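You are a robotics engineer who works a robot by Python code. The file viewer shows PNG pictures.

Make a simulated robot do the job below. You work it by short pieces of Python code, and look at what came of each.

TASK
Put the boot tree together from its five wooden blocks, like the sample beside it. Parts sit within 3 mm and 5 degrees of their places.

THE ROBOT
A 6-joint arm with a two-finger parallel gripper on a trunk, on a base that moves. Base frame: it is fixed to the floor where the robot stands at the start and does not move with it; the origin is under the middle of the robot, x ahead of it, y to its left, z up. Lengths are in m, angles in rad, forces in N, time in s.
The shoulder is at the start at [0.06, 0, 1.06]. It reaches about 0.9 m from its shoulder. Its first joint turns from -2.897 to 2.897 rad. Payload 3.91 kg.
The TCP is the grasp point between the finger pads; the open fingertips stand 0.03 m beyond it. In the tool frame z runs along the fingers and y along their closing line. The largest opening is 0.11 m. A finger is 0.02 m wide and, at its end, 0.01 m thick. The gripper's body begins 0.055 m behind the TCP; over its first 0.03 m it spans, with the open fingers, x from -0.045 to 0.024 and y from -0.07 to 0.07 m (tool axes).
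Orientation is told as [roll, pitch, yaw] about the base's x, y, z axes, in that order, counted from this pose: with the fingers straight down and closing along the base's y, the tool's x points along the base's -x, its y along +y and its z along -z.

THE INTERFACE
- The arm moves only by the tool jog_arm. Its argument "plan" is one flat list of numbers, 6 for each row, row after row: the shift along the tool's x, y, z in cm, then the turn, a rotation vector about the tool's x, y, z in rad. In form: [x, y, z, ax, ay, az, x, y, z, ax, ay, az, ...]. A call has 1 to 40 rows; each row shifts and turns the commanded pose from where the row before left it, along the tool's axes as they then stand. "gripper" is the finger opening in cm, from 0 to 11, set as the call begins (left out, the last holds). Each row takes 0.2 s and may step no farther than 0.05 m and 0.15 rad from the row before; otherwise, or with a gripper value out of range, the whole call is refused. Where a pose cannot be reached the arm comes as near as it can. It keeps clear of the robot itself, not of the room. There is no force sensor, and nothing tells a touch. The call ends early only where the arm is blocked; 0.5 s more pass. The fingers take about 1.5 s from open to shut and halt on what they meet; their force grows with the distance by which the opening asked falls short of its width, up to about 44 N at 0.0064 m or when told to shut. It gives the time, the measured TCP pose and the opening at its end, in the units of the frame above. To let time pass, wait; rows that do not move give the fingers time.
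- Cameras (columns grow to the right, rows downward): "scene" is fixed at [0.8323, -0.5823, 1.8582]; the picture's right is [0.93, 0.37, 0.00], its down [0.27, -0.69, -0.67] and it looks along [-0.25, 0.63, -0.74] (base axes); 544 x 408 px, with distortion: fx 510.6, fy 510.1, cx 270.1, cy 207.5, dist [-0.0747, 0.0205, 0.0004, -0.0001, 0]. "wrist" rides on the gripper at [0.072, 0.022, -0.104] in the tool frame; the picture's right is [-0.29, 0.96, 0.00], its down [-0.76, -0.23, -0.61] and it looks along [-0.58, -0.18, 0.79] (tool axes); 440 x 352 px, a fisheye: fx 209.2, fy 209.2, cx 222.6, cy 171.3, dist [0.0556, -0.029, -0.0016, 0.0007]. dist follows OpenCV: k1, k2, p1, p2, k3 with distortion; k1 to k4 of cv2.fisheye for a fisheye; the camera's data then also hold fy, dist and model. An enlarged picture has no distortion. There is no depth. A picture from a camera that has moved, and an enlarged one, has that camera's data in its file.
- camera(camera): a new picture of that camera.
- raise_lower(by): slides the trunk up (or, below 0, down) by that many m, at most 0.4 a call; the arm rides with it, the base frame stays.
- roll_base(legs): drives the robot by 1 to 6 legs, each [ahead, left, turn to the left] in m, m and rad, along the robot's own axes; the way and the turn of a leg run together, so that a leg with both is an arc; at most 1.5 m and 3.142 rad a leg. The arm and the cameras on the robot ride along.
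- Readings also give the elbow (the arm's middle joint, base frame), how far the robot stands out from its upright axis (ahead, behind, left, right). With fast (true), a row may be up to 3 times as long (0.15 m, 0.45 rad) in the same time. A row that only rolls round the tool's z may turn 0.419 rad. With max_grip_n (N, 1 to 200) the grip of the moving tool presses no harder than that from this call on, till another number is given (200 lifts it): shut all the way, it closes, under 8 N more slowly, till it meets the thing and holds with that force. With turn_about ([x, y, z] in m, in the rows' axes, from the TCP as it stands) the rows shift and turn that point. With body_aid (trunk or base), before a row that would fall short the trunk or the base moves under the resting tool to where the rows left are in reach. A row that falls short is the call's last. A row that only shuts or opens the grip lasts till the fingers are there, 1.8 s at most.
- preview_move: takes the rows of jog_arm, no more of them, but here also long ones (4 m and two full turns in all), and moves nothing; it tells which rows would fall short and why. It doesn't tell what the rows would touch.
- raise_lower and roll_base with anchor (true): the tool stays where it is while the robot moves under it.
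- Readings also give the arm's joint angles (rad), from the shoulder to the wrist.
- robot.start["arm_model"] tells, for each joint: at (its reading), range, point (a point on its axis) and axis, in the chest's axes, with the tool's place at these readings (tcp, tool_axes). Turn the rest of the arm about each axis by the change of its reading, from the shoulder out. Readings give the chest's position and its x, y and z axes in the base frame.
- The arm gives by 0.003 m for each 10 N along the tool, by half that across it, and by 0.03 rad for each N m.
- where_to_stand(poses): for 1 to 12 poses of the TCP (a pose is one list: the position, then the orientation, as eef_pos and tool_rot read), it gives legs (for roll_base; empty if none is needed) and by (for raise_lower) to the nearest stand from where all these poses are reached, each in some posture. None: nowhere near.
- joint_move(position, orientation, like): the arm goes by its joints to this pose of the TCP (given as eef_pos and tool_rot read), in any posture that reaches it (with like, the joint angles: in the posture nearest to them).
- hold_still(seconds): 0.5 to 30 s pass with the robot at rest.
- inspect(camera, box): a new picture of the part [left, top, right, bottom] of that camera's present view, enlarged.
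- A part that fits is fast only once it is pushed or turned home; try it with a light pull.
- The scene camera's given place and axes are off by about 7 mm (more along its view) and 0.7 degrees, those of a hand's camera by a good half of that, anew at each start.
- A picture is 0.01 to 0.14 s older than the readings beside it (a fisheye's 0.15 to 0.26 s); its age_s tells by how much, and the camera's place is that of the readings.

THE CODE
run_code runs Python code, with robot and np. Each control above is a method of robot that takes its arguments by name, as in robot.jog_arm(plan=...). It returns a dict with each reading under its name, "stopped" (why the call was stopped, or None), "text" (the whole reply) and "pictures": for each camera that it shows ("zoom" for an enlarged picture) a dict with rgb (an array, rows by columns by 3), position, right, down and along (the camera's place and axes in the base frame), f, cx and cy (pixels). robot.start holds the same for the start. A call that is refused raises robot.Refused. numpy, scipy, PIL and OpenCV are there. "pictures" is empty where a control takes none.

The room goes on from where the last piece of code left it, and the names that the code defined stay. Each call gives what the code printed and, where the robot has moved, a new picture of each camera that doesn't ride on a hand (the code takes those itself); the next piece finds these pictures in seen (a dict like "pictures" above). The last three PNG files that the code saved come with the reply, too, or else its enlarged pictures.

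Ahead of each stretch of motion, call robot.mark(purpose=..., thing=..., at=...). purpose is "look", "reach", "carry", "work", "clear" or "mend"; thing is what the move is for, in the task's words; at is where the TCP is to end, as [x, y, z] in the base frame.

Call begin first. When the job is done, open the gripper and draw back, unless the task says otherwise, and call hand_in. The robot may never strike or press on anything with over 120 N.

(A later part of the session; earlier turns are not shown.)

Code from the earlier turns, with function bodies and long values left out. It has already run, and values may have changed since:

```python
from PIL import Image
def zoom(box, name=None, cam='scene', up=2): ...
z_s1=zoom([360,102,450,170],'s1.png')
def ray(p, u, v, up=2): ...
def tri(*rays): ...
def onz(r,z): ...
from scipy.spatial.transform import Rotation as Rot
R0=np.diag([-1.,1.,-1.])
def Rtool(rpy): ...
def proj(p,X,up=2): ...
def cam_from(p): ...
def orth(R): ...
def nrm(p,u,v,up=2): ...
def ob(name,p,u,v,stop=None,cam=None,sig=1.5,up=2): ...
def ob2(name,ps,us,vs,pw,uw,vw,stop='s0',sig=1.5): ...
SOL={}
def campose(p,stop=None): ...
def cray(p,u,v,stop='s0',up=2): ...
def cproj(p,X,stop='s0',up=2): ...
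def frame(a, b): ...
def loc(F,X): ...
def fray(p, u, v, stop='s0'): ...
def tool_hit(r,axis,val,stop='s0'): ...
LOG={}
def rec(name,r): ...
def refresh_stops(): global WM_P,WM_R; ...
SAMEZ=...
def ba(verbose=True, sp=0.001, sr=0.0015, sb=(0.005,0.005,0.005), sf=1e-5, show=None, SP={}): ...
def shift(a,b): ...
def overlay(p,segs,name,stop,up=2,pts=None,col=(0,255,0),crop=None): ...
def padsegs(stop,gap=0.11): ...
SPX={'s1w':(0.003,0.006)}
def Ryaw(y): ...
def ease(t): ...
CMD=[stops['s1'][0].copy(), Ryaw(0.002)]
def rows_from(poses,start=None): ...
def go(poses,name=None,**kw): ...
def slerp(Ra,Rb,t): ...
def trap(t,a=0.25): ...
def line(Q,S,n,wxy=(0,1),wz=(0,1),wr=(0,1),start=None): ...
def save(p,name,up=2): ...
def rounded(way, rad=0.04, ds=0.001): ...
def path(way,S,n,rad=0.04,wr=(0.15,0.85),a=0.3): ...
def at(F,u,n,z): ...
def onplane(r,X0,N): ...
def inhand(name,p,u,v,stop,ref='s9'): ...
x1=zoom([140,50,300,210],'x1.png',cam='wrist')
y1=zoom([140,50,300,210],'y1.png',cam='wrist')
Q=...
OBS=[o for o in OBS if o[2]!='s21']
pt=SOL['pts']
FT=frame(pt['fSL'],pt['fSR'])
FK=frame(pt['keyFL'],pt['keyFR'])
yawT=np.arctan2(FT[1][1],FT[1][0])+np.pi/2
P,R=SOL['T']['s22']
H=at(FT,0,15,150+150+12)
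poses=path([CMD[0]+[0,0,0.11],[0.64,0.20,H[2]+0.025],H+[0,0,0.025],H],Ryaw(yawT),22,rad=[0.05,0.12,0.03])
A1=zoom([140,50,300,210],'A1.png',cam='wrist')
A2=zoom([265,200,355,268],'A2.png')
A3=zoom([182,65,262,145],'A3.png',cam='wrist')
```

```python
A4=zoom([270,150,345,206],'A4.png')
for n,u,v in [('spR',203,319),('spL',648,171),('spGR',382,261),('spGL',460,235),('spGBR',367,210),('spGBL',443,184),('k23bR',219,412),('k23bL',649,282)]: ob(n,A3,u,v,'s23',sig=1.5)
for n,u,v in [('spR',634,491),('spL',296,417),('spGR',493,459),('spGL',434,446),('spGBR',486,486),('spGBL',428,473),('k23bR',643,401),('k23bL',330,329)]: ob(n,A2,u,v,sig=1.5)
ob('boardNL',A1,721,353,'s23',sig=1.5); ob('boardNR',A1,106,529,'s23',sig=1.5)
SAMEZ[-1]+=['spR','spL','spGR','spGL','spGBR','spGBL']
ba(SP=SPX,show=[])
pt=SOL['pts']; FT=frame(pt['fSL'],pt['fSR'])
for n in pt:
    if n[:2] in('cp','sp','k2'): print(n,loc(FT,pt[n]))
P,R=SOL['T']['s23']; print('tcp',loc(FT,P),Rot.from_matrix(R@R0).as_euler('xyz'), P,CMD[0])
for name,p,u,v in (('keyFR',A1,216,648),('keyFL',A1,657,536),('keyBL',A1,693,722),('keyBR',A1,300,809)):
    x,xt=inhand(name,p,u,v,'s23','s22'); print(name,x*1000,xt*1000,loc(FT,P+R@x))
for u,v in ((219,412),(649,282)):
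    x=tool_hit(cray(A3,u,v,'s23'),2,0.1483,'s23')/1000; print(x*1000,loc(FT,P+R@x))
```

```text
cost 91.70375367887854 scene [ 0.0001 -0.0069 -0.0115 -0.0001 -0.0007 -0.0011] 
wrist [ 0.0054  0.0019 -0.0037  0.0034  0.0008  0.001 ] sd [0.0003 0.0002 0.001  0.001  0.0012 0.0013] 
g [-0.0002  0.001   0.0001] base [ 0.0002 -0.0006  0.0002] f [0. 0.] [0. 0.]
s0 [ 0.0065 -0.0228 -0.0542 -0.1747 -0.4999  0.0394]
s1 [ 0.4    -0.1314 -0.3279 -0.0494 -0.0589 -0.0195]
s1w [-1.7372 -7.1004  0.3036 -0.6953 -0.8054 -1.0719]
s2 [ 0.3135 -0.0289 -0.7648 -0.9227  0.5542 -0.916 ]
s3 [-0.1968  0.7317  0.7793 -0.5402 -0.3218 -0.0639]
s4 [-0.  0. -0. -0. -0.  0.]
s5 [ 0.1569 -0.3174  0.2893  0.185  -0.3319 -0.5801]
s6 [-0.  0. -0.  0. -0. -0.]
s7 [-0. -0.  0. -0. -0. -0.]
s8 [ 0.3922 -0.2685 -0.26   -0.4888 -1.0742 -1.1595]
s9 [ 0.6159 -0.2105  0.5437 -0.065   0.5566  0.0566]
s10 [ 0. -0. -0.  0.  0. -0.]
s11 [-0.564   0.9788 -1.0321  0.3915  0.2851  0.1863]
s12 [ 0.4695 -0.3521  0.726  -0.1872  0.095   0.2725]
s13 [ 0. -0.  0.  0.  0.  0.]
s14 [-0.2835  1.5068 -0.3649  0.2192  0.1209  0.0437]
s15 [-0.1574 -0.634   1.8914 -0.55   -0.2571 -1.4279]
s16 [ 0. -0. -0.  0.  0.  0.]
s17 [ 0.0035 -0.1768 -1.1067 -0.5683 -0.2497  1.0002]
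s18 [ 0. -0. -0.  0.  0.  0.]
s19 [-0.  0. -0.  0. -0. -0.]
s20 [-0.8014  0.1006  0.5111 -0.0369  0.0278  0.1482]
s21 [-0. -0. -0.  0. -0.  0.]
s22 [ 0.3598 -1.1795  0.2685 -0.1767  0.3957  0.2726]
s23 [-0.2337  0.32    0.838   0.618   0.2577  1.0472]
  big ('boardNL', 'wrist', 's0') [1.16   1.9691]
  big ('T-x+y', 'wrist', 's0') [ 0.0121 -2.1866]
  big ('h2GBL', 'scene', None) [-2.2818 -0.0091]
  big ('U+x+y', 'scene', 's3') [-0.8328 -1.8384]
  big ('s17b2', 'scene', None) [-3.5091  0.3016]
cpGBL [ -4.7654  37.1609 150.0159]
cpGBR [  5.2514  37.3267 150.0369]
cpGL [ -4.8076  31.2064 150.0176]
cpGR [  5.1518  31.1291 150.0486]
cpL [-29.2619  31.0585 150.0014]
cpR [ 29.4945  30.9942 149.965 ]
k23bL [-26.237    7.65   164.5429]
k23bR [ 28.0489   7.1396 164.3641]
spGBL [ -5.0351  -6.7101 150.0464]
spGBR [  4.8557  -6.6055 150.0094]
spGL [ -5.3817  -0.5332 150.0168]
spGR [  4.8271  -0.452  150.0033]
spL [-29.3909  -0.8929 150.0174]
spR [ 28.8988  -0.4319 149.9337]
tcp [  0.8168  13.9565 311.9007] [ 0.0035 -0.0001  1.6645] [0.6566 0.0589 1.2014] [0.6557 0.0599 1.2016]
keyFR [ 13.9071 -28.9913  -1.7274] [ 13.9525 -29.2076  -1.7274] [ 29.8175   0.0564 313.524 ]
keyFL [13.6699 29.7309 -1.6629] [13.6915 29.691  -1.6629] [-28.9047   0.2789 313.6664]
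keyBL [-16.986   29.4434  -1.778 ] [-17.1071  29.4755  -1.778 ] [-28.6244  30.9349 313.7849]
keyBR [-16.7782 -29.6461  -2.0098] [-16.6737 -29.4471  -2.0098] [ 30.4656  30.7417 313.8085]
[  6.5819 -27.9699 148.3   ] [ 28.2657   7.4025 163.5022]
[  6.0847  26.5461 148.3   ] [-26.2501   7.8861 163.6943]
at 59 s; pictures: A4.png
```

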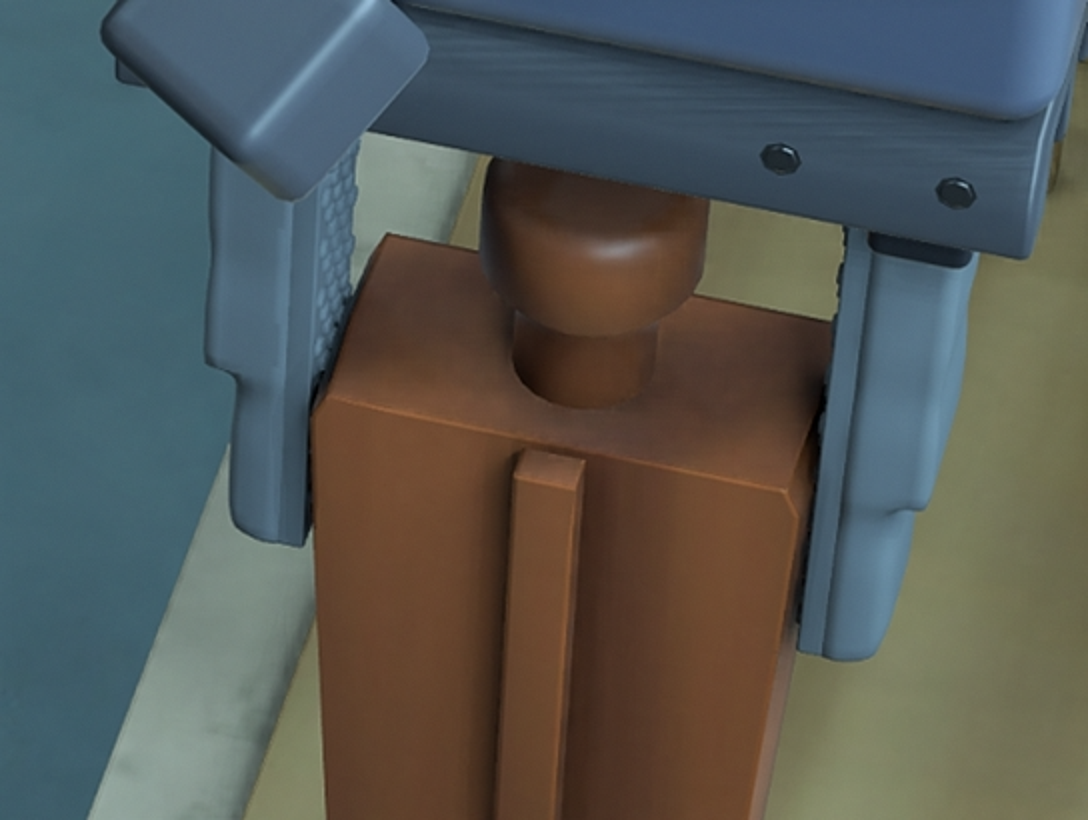

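```python
for n,(u,v) in dict(FL=(328,396),FR=(787,491),BL=(386,233)).items(): print(n,loc(FT,onz(cray(A4,u,v),FT[0][2]+0.3137)))
Q=CMD[0]-FT[2]*0.0003-FT[1]*0.0009+np.array([0,0,-0.090])
S=Rot.from_rotvec([0,0,0.007]).as_matrix()@CMD[1]
robot.mark(purpose='carry',thing='key block',at=[float(v) for v in Q+[0,0,-0.075]])
ps=line(Q,S,9,wxy=(0,0.3),wr=(0,0.3))
r=go(ps+ps[-1:],'s24')
B1=zoom([140,50,300,210],'B1.png',cam='wrist')
B2=zoom([265,185,355,253],'B2.png')
B3=zoom([180,75,270,165],'B3.png',cam='wrist')
```

```text
FL [-28.5127  -0.1035 313.7   ]
FR [ 30.0006  -0.6464 313.7   ]
BL [-28.8026  30.7957 313.7   ]
t 61.7 cmd [0.6548 0.0595 1.1116] err mm [ 0.7985  0.6578 -0.2764] rot err [0.492  5.0752 0.895 ] stopped None
s24 None P [0.6556 0.0602 1.1113] rot [0.005, -0.001, 1.672] gap 0.0628 q [0.475, 0.565, 0.0, 1.115, -0.002, 1.463, -2.143]
 cam in tool [ 0.074   0.0215 -0.1035] [-0.0006  0.0011 -0.0003]
at 62 s; pictures: scene, B1.png, B2.png, B3.png
```

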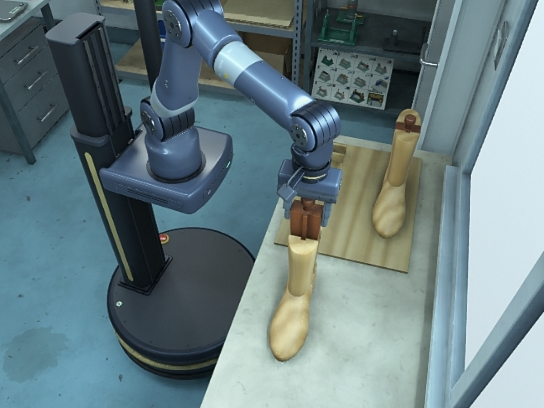

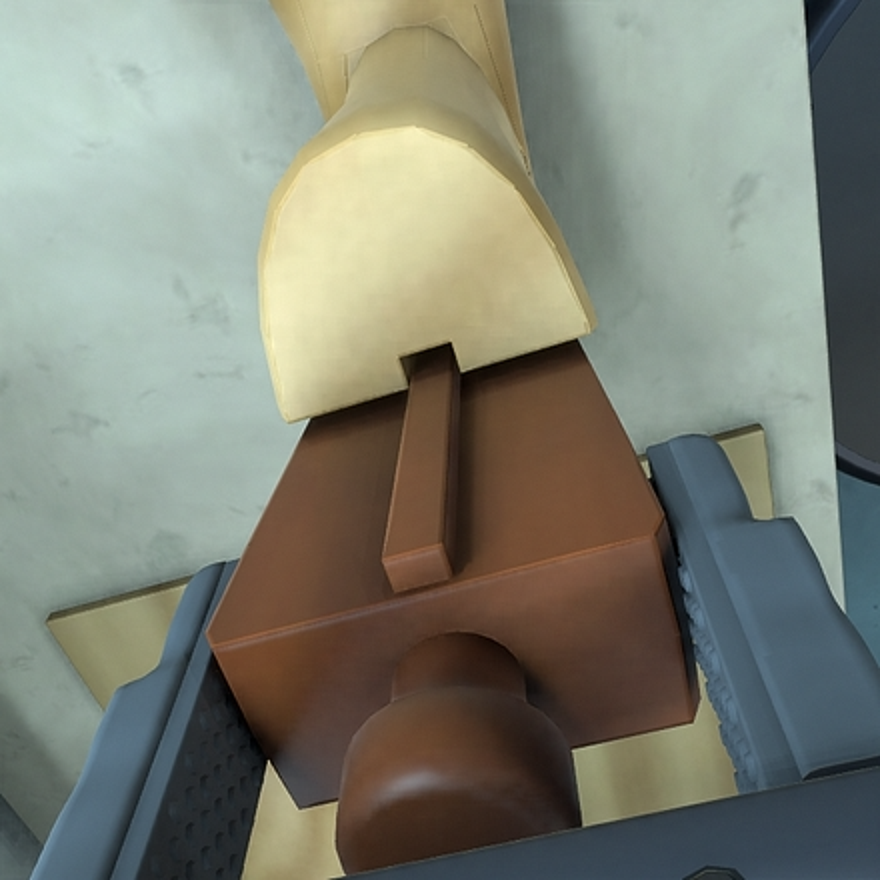

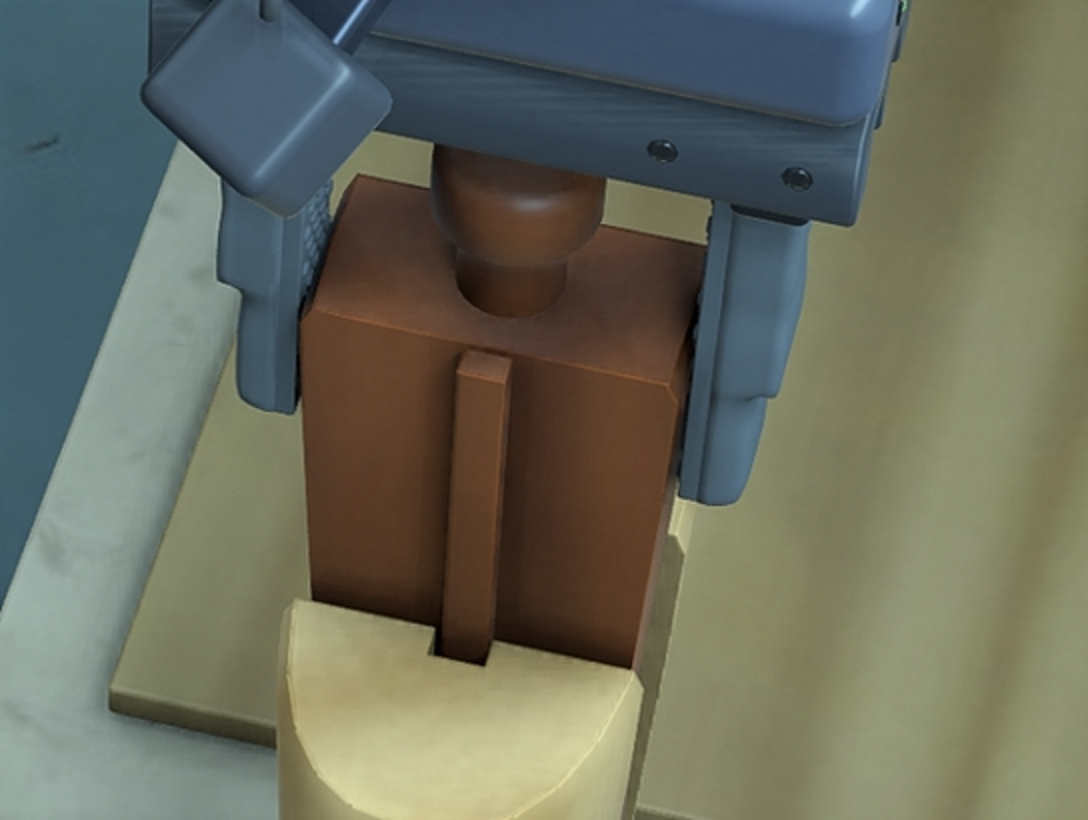

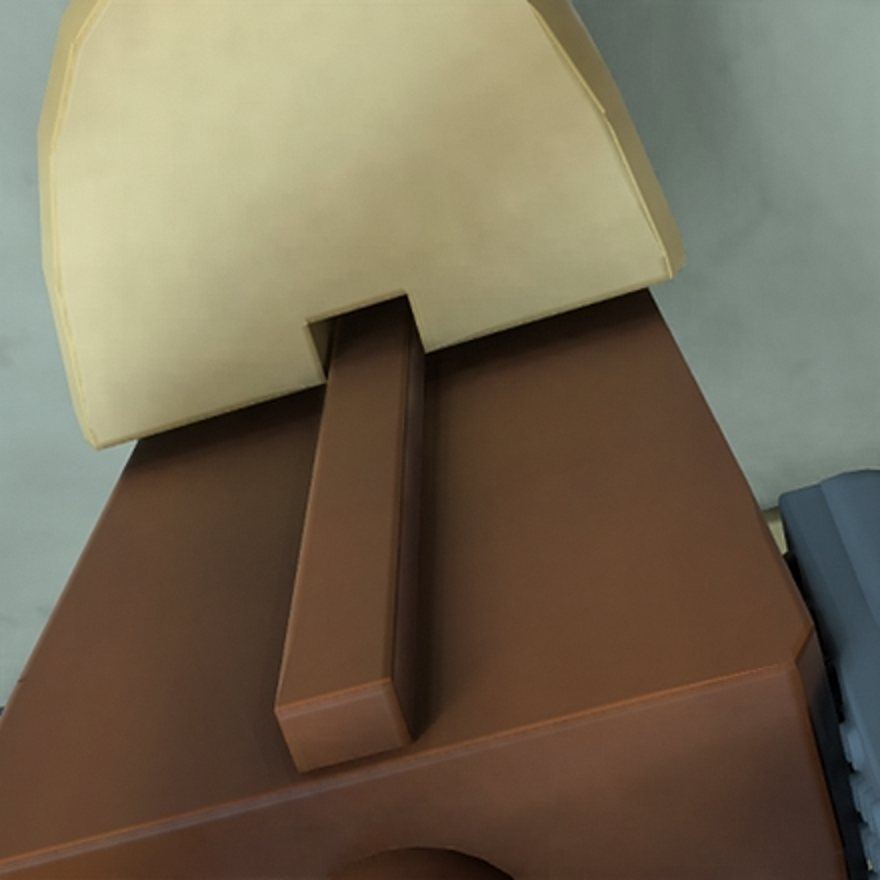

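```python
for n,u,v in [('spR',97,449),('spL',673,281),('spGR',326,383),('spGL',427,354),('spGBR',306,323),('spGBL',407,291)]: ob(n,B3,u,v,'s24',sig=1.5)
ob('boardNL',B1,763,430,'s24',sig=1.5); ob('boardNR',B1,46,621,'s24',sig=1.5)
ba(SP=SPX,show=[])
pt=SOL['pts']; FT=frame(pt['fSL'],pt['fSR'])
P,R=SOL['T']['s24']; print('tcp',loc(FT,P),Rot.from_matrix(R@R0).as_euler('xyz'), P,CMD[0])
for name,p,u,v in (('keyFR',B1,216,648),('keyFL',B1,657,536),('keyBL',B1,693,722),('keyBR',B1,300,809)):
    x,xt=inhand(name,p,u,v,'s24','s22'); print(name,loc(FT,P+R@x))
for u,v in ((219,412),(649,282)):
    x=tool_hit(cray(A3,u,v,'s23'),2,0.1483,'s23')/1000; print('bottom',loc(FT,P+R@x))
for n,(u,v) in dict(FL=(313,307),FR=(668,384),BL=(358,174)).items(): print(n,loc(FT,onz(cray(B2,u,v),FT[0][2]+0.2237)))
for n,(u,v) in dict(sL=(296,599),sR=(633,670)).items(): print(n,loc(FT,onz(cray(B2,u,v),FT[0][2]+0.150)))
```

```text
cost 94.2862022115042 scene [ 0.     -0.0067 -0.0113 -0.0003 -0.0008 -0.0011] 
wrist [ 0.0053  0.0019 -0.0036  0.0035  0.0008  0.0009] sd [0.0003 0.0002 0.001  0.001  0.0012 0.0013] 
g [-0.0002  0.001   0.0001] base [ 0.0001 -0.0004  0.0001] f [0. 0.] [0. 0.]
s0 [ 0.0058 -0.0166 -0.0198 -0.1958 -0.5266  0.0235]
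s1 [ 0.4078 -0.0984 -0.2858 -0.0421 -0.0596 -0.0205]
s1w [-1.7304 -7.0257  0.3056 -0.7169 -0.8217 -1.1959]
s2 [ 0.3248 -0.0191 -0.7158 -0.9722  0.5257 -1.015 ]
s3 [-0.178   0.7473  0.8224 -0.5503 -0.3212 -0.0684]
s4 [ 0.  0.  0.  0.  0. -0.]
s5 [ 0.1585 -0.2592  0.3595  0.0875 -0.3026 -0.6408]
s6 [-0. -0. -0.  0. -0.  0.]
s7 [-0.  0. -0. -0.  0.  0.]
s8 [ 0.3891 -0.2224 -0.2339 -0.4973 -1.0589 -1.2449]
s9 [ 0.6166 -0.1684  0.5755 -0.0679  0.5643  0.0502]
s10 [ 0.  0.  0.  0.  0. -0.]
s11 [-0.5747  1.0302 -0.9541  0.343   0.2771  0.1881]
s12 [ 0.4632 -0.2993  0.8088 -0.2518  0.1048  0.2647]
s13 [-0.  0.  0.  0. -0.  0.]
s14 [-0.2844  1.5112 -0.3538  0.2195  0.1221  0.0378]
s15 [-0.1547 -0.6318  1.913  -0.5691 -0.25   -1.4513]
s16 [-0.  0. -0.  0.  0.  0.]
s17 [-0.0047 -0.1085 -1.0164 -0.6901 -0.2277  0.9387]
s18 [-0.  0.  0.  0.  0. -0.]
s19 [-0.  0.  0. -0.  0. -0.]
s20 [-0.7867  0.0953  0.5197 -0.0382  0.0272  0.1434]
s21 [0. 0. 0. 0. 0. 0.]
s22 [ 0.3794 -1.18    0.2874 -0.1832  0.3953  0.2696]
s23 [-0.2475  0.3874  1.0863  0.4728  0.3707  0.6597]
s24 [-0.0265 -0.4053 -0.7004  0.5408 -0.1401  0.76  ]
  big ('boardNL', 'wrist', 's0') [1.1296 1.9666]
  big ('T-x+y', 'wrist', 's0') [ 0.0189 -2.1583]
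  big ('h2GBL', 'scene', None) [-2.2886 -0.0052]
  big ('U+x+y', 'scene', 's3') [-0.8193 -1.8669]
  big ('s17b2', 'scene', None) [-3.5046  0.3016]
tcp [  0.0762  13.8341 220.729 ] [ 0.0051 -0.001   1.6729] [0.6559 0.0588 1.1103] [0.6548 0.0595 1.1116]
keyFR [ 29.1861   0.1794 222.2892]
keyFL [-29.5241  -0.0976 222.5233]
keyBL [-29.5028  30.5536 222.6662]
keyBR [ 29.5762  30.8649 222.5971]
bottom [27.3553  7.6445 72.2827]
bottom [-27.1566   7.6659  72.5596]
FL [-28.9592  -0.5449 223.7   ]
FR [ 29.5112  -0.8443 223.7   ]
BL [-29.2325  30.0132 223.7   ]
sL [-29.4738  -1.0606 150.    ]
sR [ 28.8959  -0.2506 150.    ]
at 62 s; pictures: none, as the robot has not moved
```

```python
Q=CMD[0]-FT[2]*0.0002+np.array([0,0,-0.0755])
ps=line(Q,CMD[1],9)
r=go(ps+ps[-1:],'s25')
C1=zoom([140,50,300,210],'C1.png',cam='wrist')
C2=zoom([265,200,355,268],'C2.png')
C3=zoom([265,255,335,308],'C3.png')
```

```text
t 63.7 cmd [0.6548 0.0593 1.0361] err mm [-0.5202 -0.443   1.8236] rot err [-0.2012  1.9899  0.8925] stopped None
s25 None P [0.6543 0.0589 1.0379] rot [0.002, 0.0, 1.672] gap 0.0628 q [0.478, 0.623, 0.0, 1.257, 0.0, 1.264, -2.147]
 cam in tool [ 0.0727  0.023  -0.1037] [-0.0006 -0.0009 -0.0007]
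at 64 s; pictures: scene, C1.png, C2.png, C3.png
```

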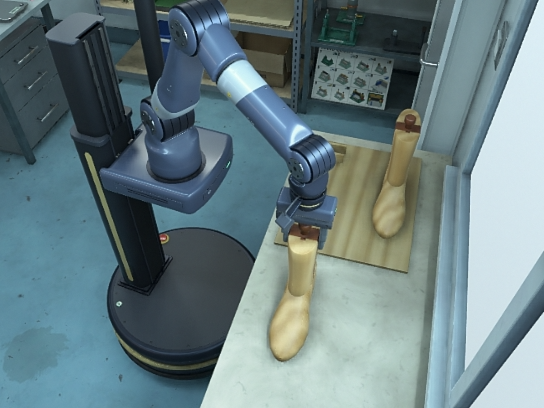

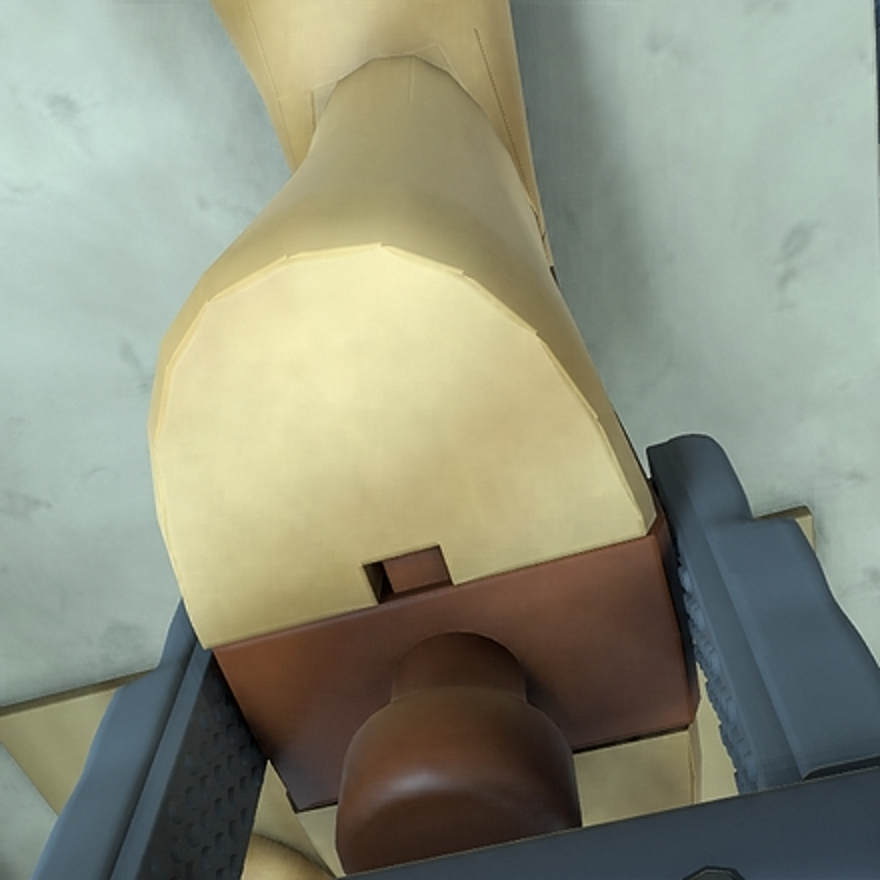

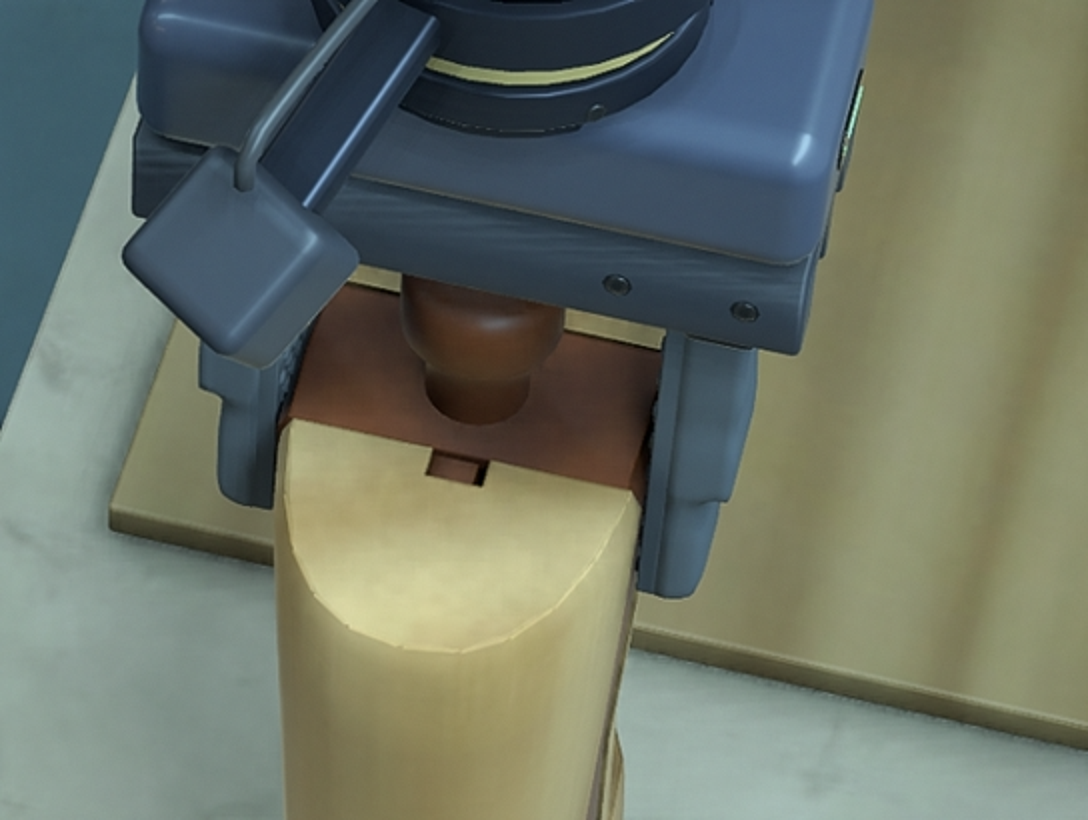

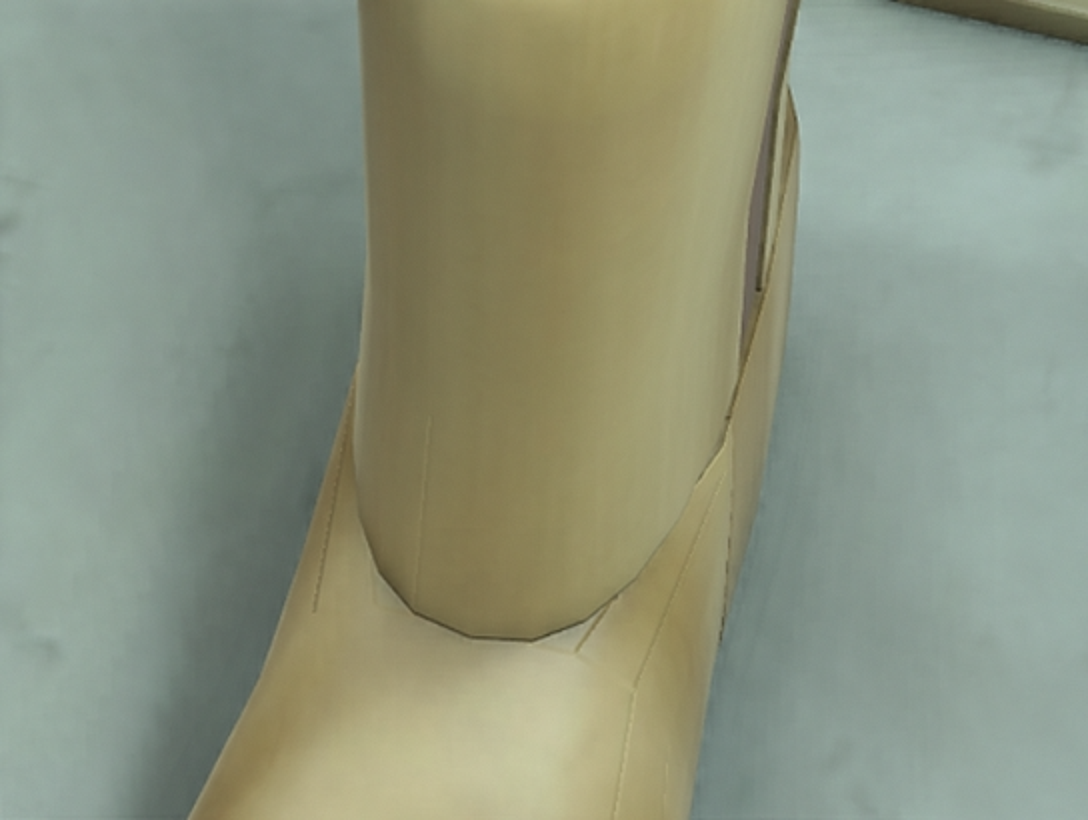

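```python
E=np.array([0.585,0.075,1.185])
poses=path([CMD[0]+[0,0,0.125],E],CMD[1],9,rad=0.04)
for Q,S in poses: print(loc(FT,Q))
robot.mark(purpose='clear',thing='key block',at=[float(v) for v in E])
r=go([(CMD[0].copy(),CMD[1].copy())],None,gripper=9.0); print(r['finger_gap'])
r=go(poses+poses[-1:],'s26')
D1=zoom([265,200,355,268],'D1.png')
D2=zoom([235,195,375,370],'D2.png')
Image.fromarray(LOG['s26']['w']['rgb']).resize((880,704),Image.BICUBIC).save('w.png')
```

```text
[ -0.9496  14.457  152.0993]
[ -0.9496  14.457  168.9072]
[ -0.9496  14.457  196.4162]
[ -0.9496  14.457  226.6704]
[ -5.4399  15.9156 256.2961]
[-24.4895  22.1035 278.2789]
[-48.7891  29.9969 288.3142]
[-63.9498  34.9217 293.6438]
[-69.0034  36.5632 295.4203]
t 64.5 cmd [0.6548 0.0593 1.0361] err mm [ 0.5798 -1.443  -0.9764] rot err [-0.4023  3.9797  0.8925] stopped None
0.0901
t 66.7 cmd [0.585 0.075 1.185] err mm [-1.  -1.6  0.7] rot err [-0.2012  1.9899  0.8925] stopped None
s26 None P [0.584  0.0734 1.1857] rot [0.002, 0.0, 1.672] gap 0.0901 q [0.518, 0.34, 0.0, 1.21, -0.002, 1.593, -2.187]
 cam in tool [ 0.0706  0.0212 -0.1033] [-0.0003 -0.0006 -0.0023]
at 67 s; pictures: scene, D1.png, D2.png, w.png
```

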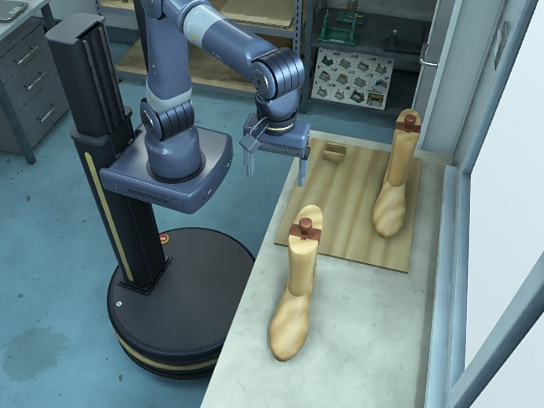

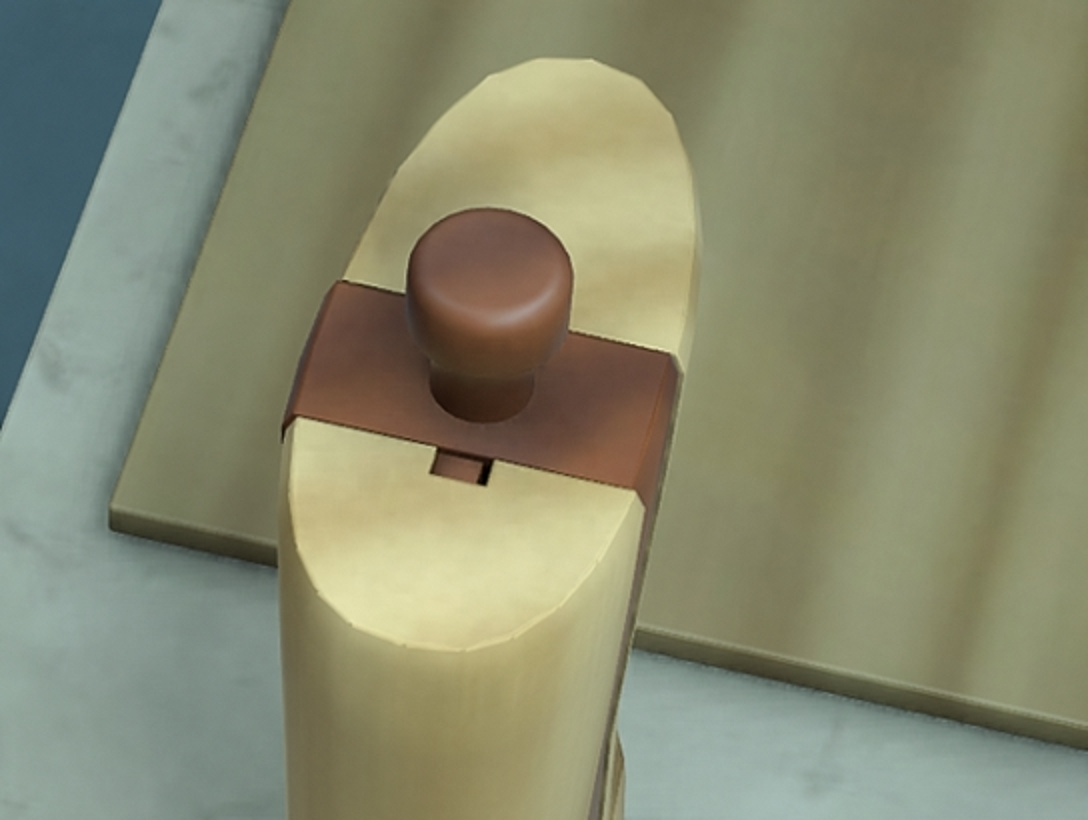

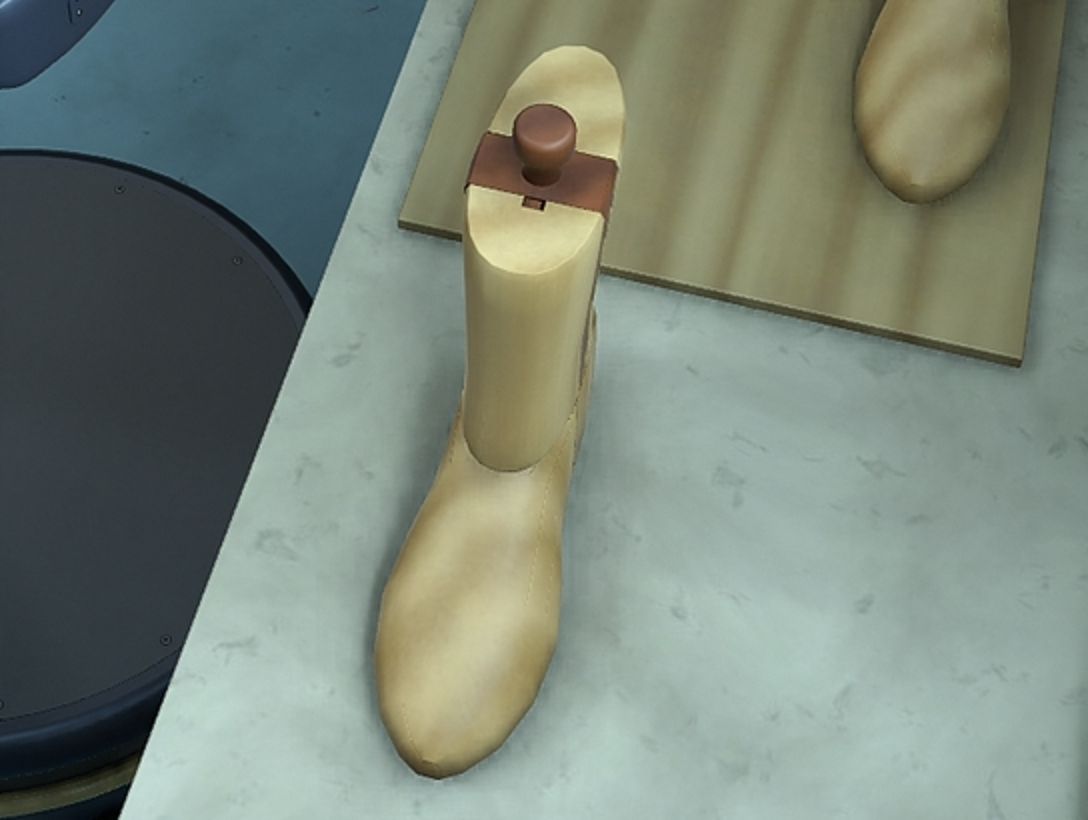

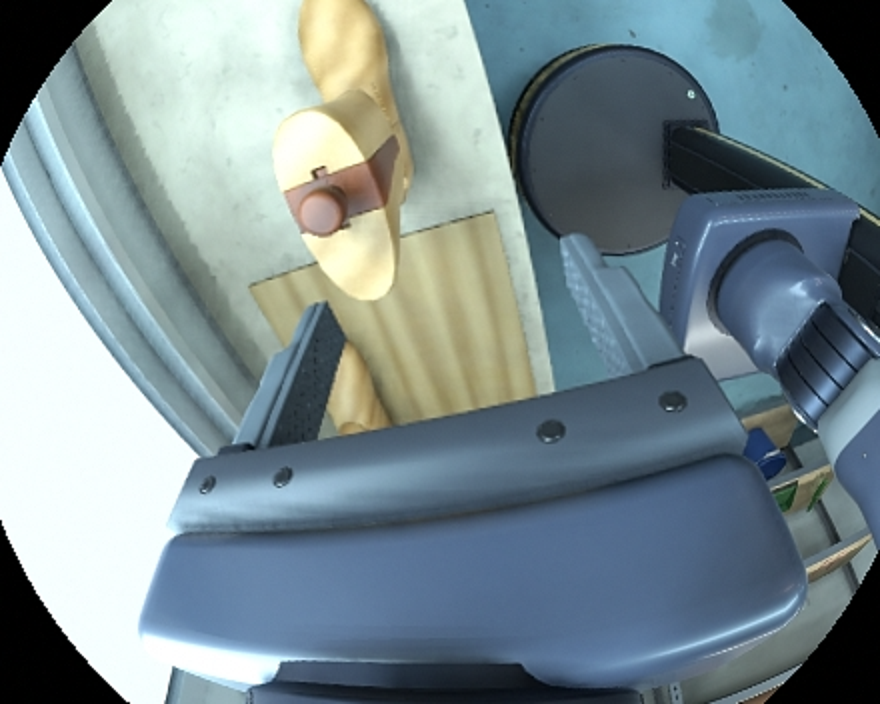

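```python
E1=zoom([135,40,220,125],'E1.png',cam='wrist')
E2=zoom([360,102,450,170],'E2.png')
print('sample shift px',shift(z_s1['rgb'],E2['rgb']))
for n,(u,v) in dict(shinL=(298,417),shinR=(636,490),calfL=(343,280),keyBR=(670,354),keyFL=(293,414)).items(): print(n,loc(FT,onz(cray(D1,u,v),FT[0][2]+0.150)))
```

```text
sample shift px ((0.014804279891961869, -0.011863073172975191), 0.7745606526425837)
shinL [-29.2026  -0.7539 150.    ]
shinR [ 29.4274  -0.3209 150.    ]
calfL [-29.4423  31.088  150.    ]
keyBR [ 28.5757  30.4557 150.    ]
keyFL [-30.1856  -0.3524 150.    ]
at 67 s; pictures: E1.png, E2.png
```

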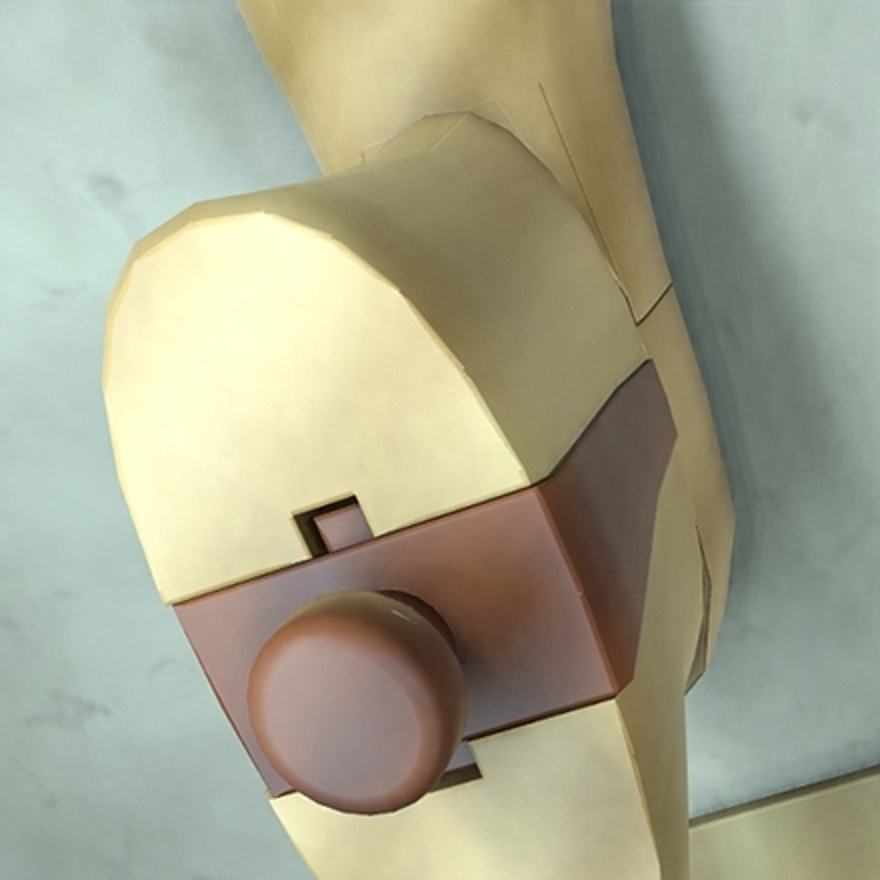

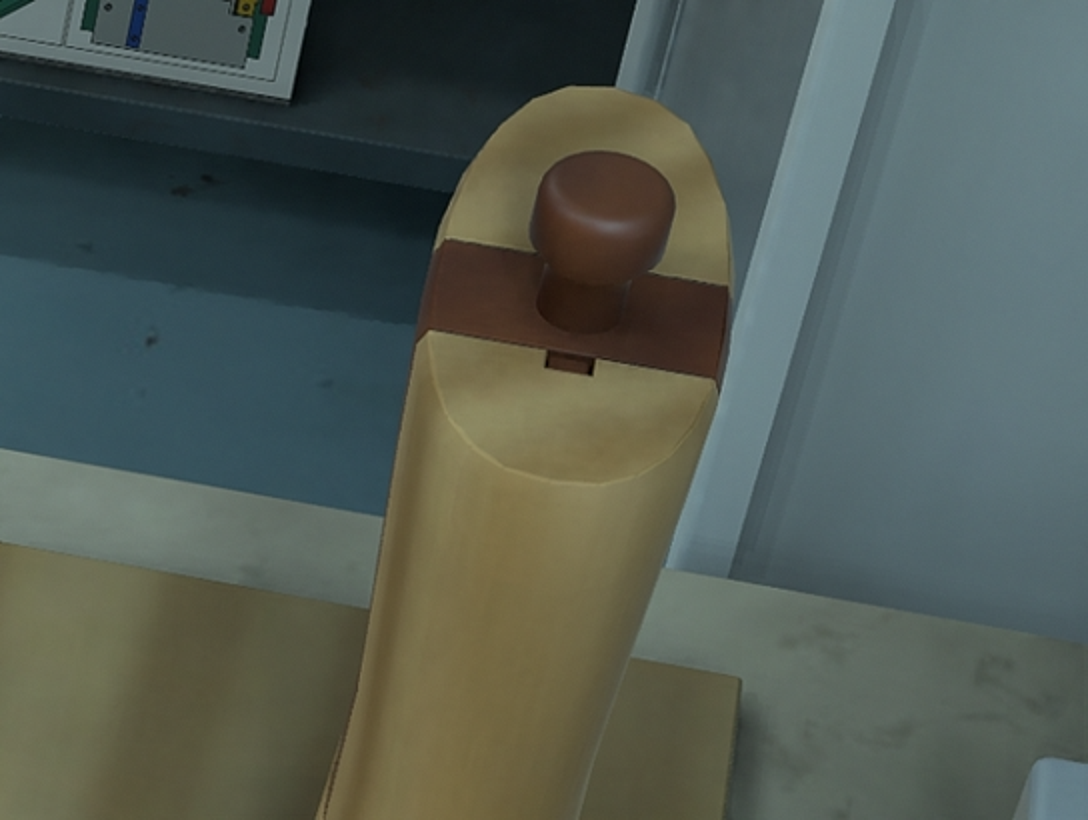

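Request:
hand_in()

```text
Handed in.
```

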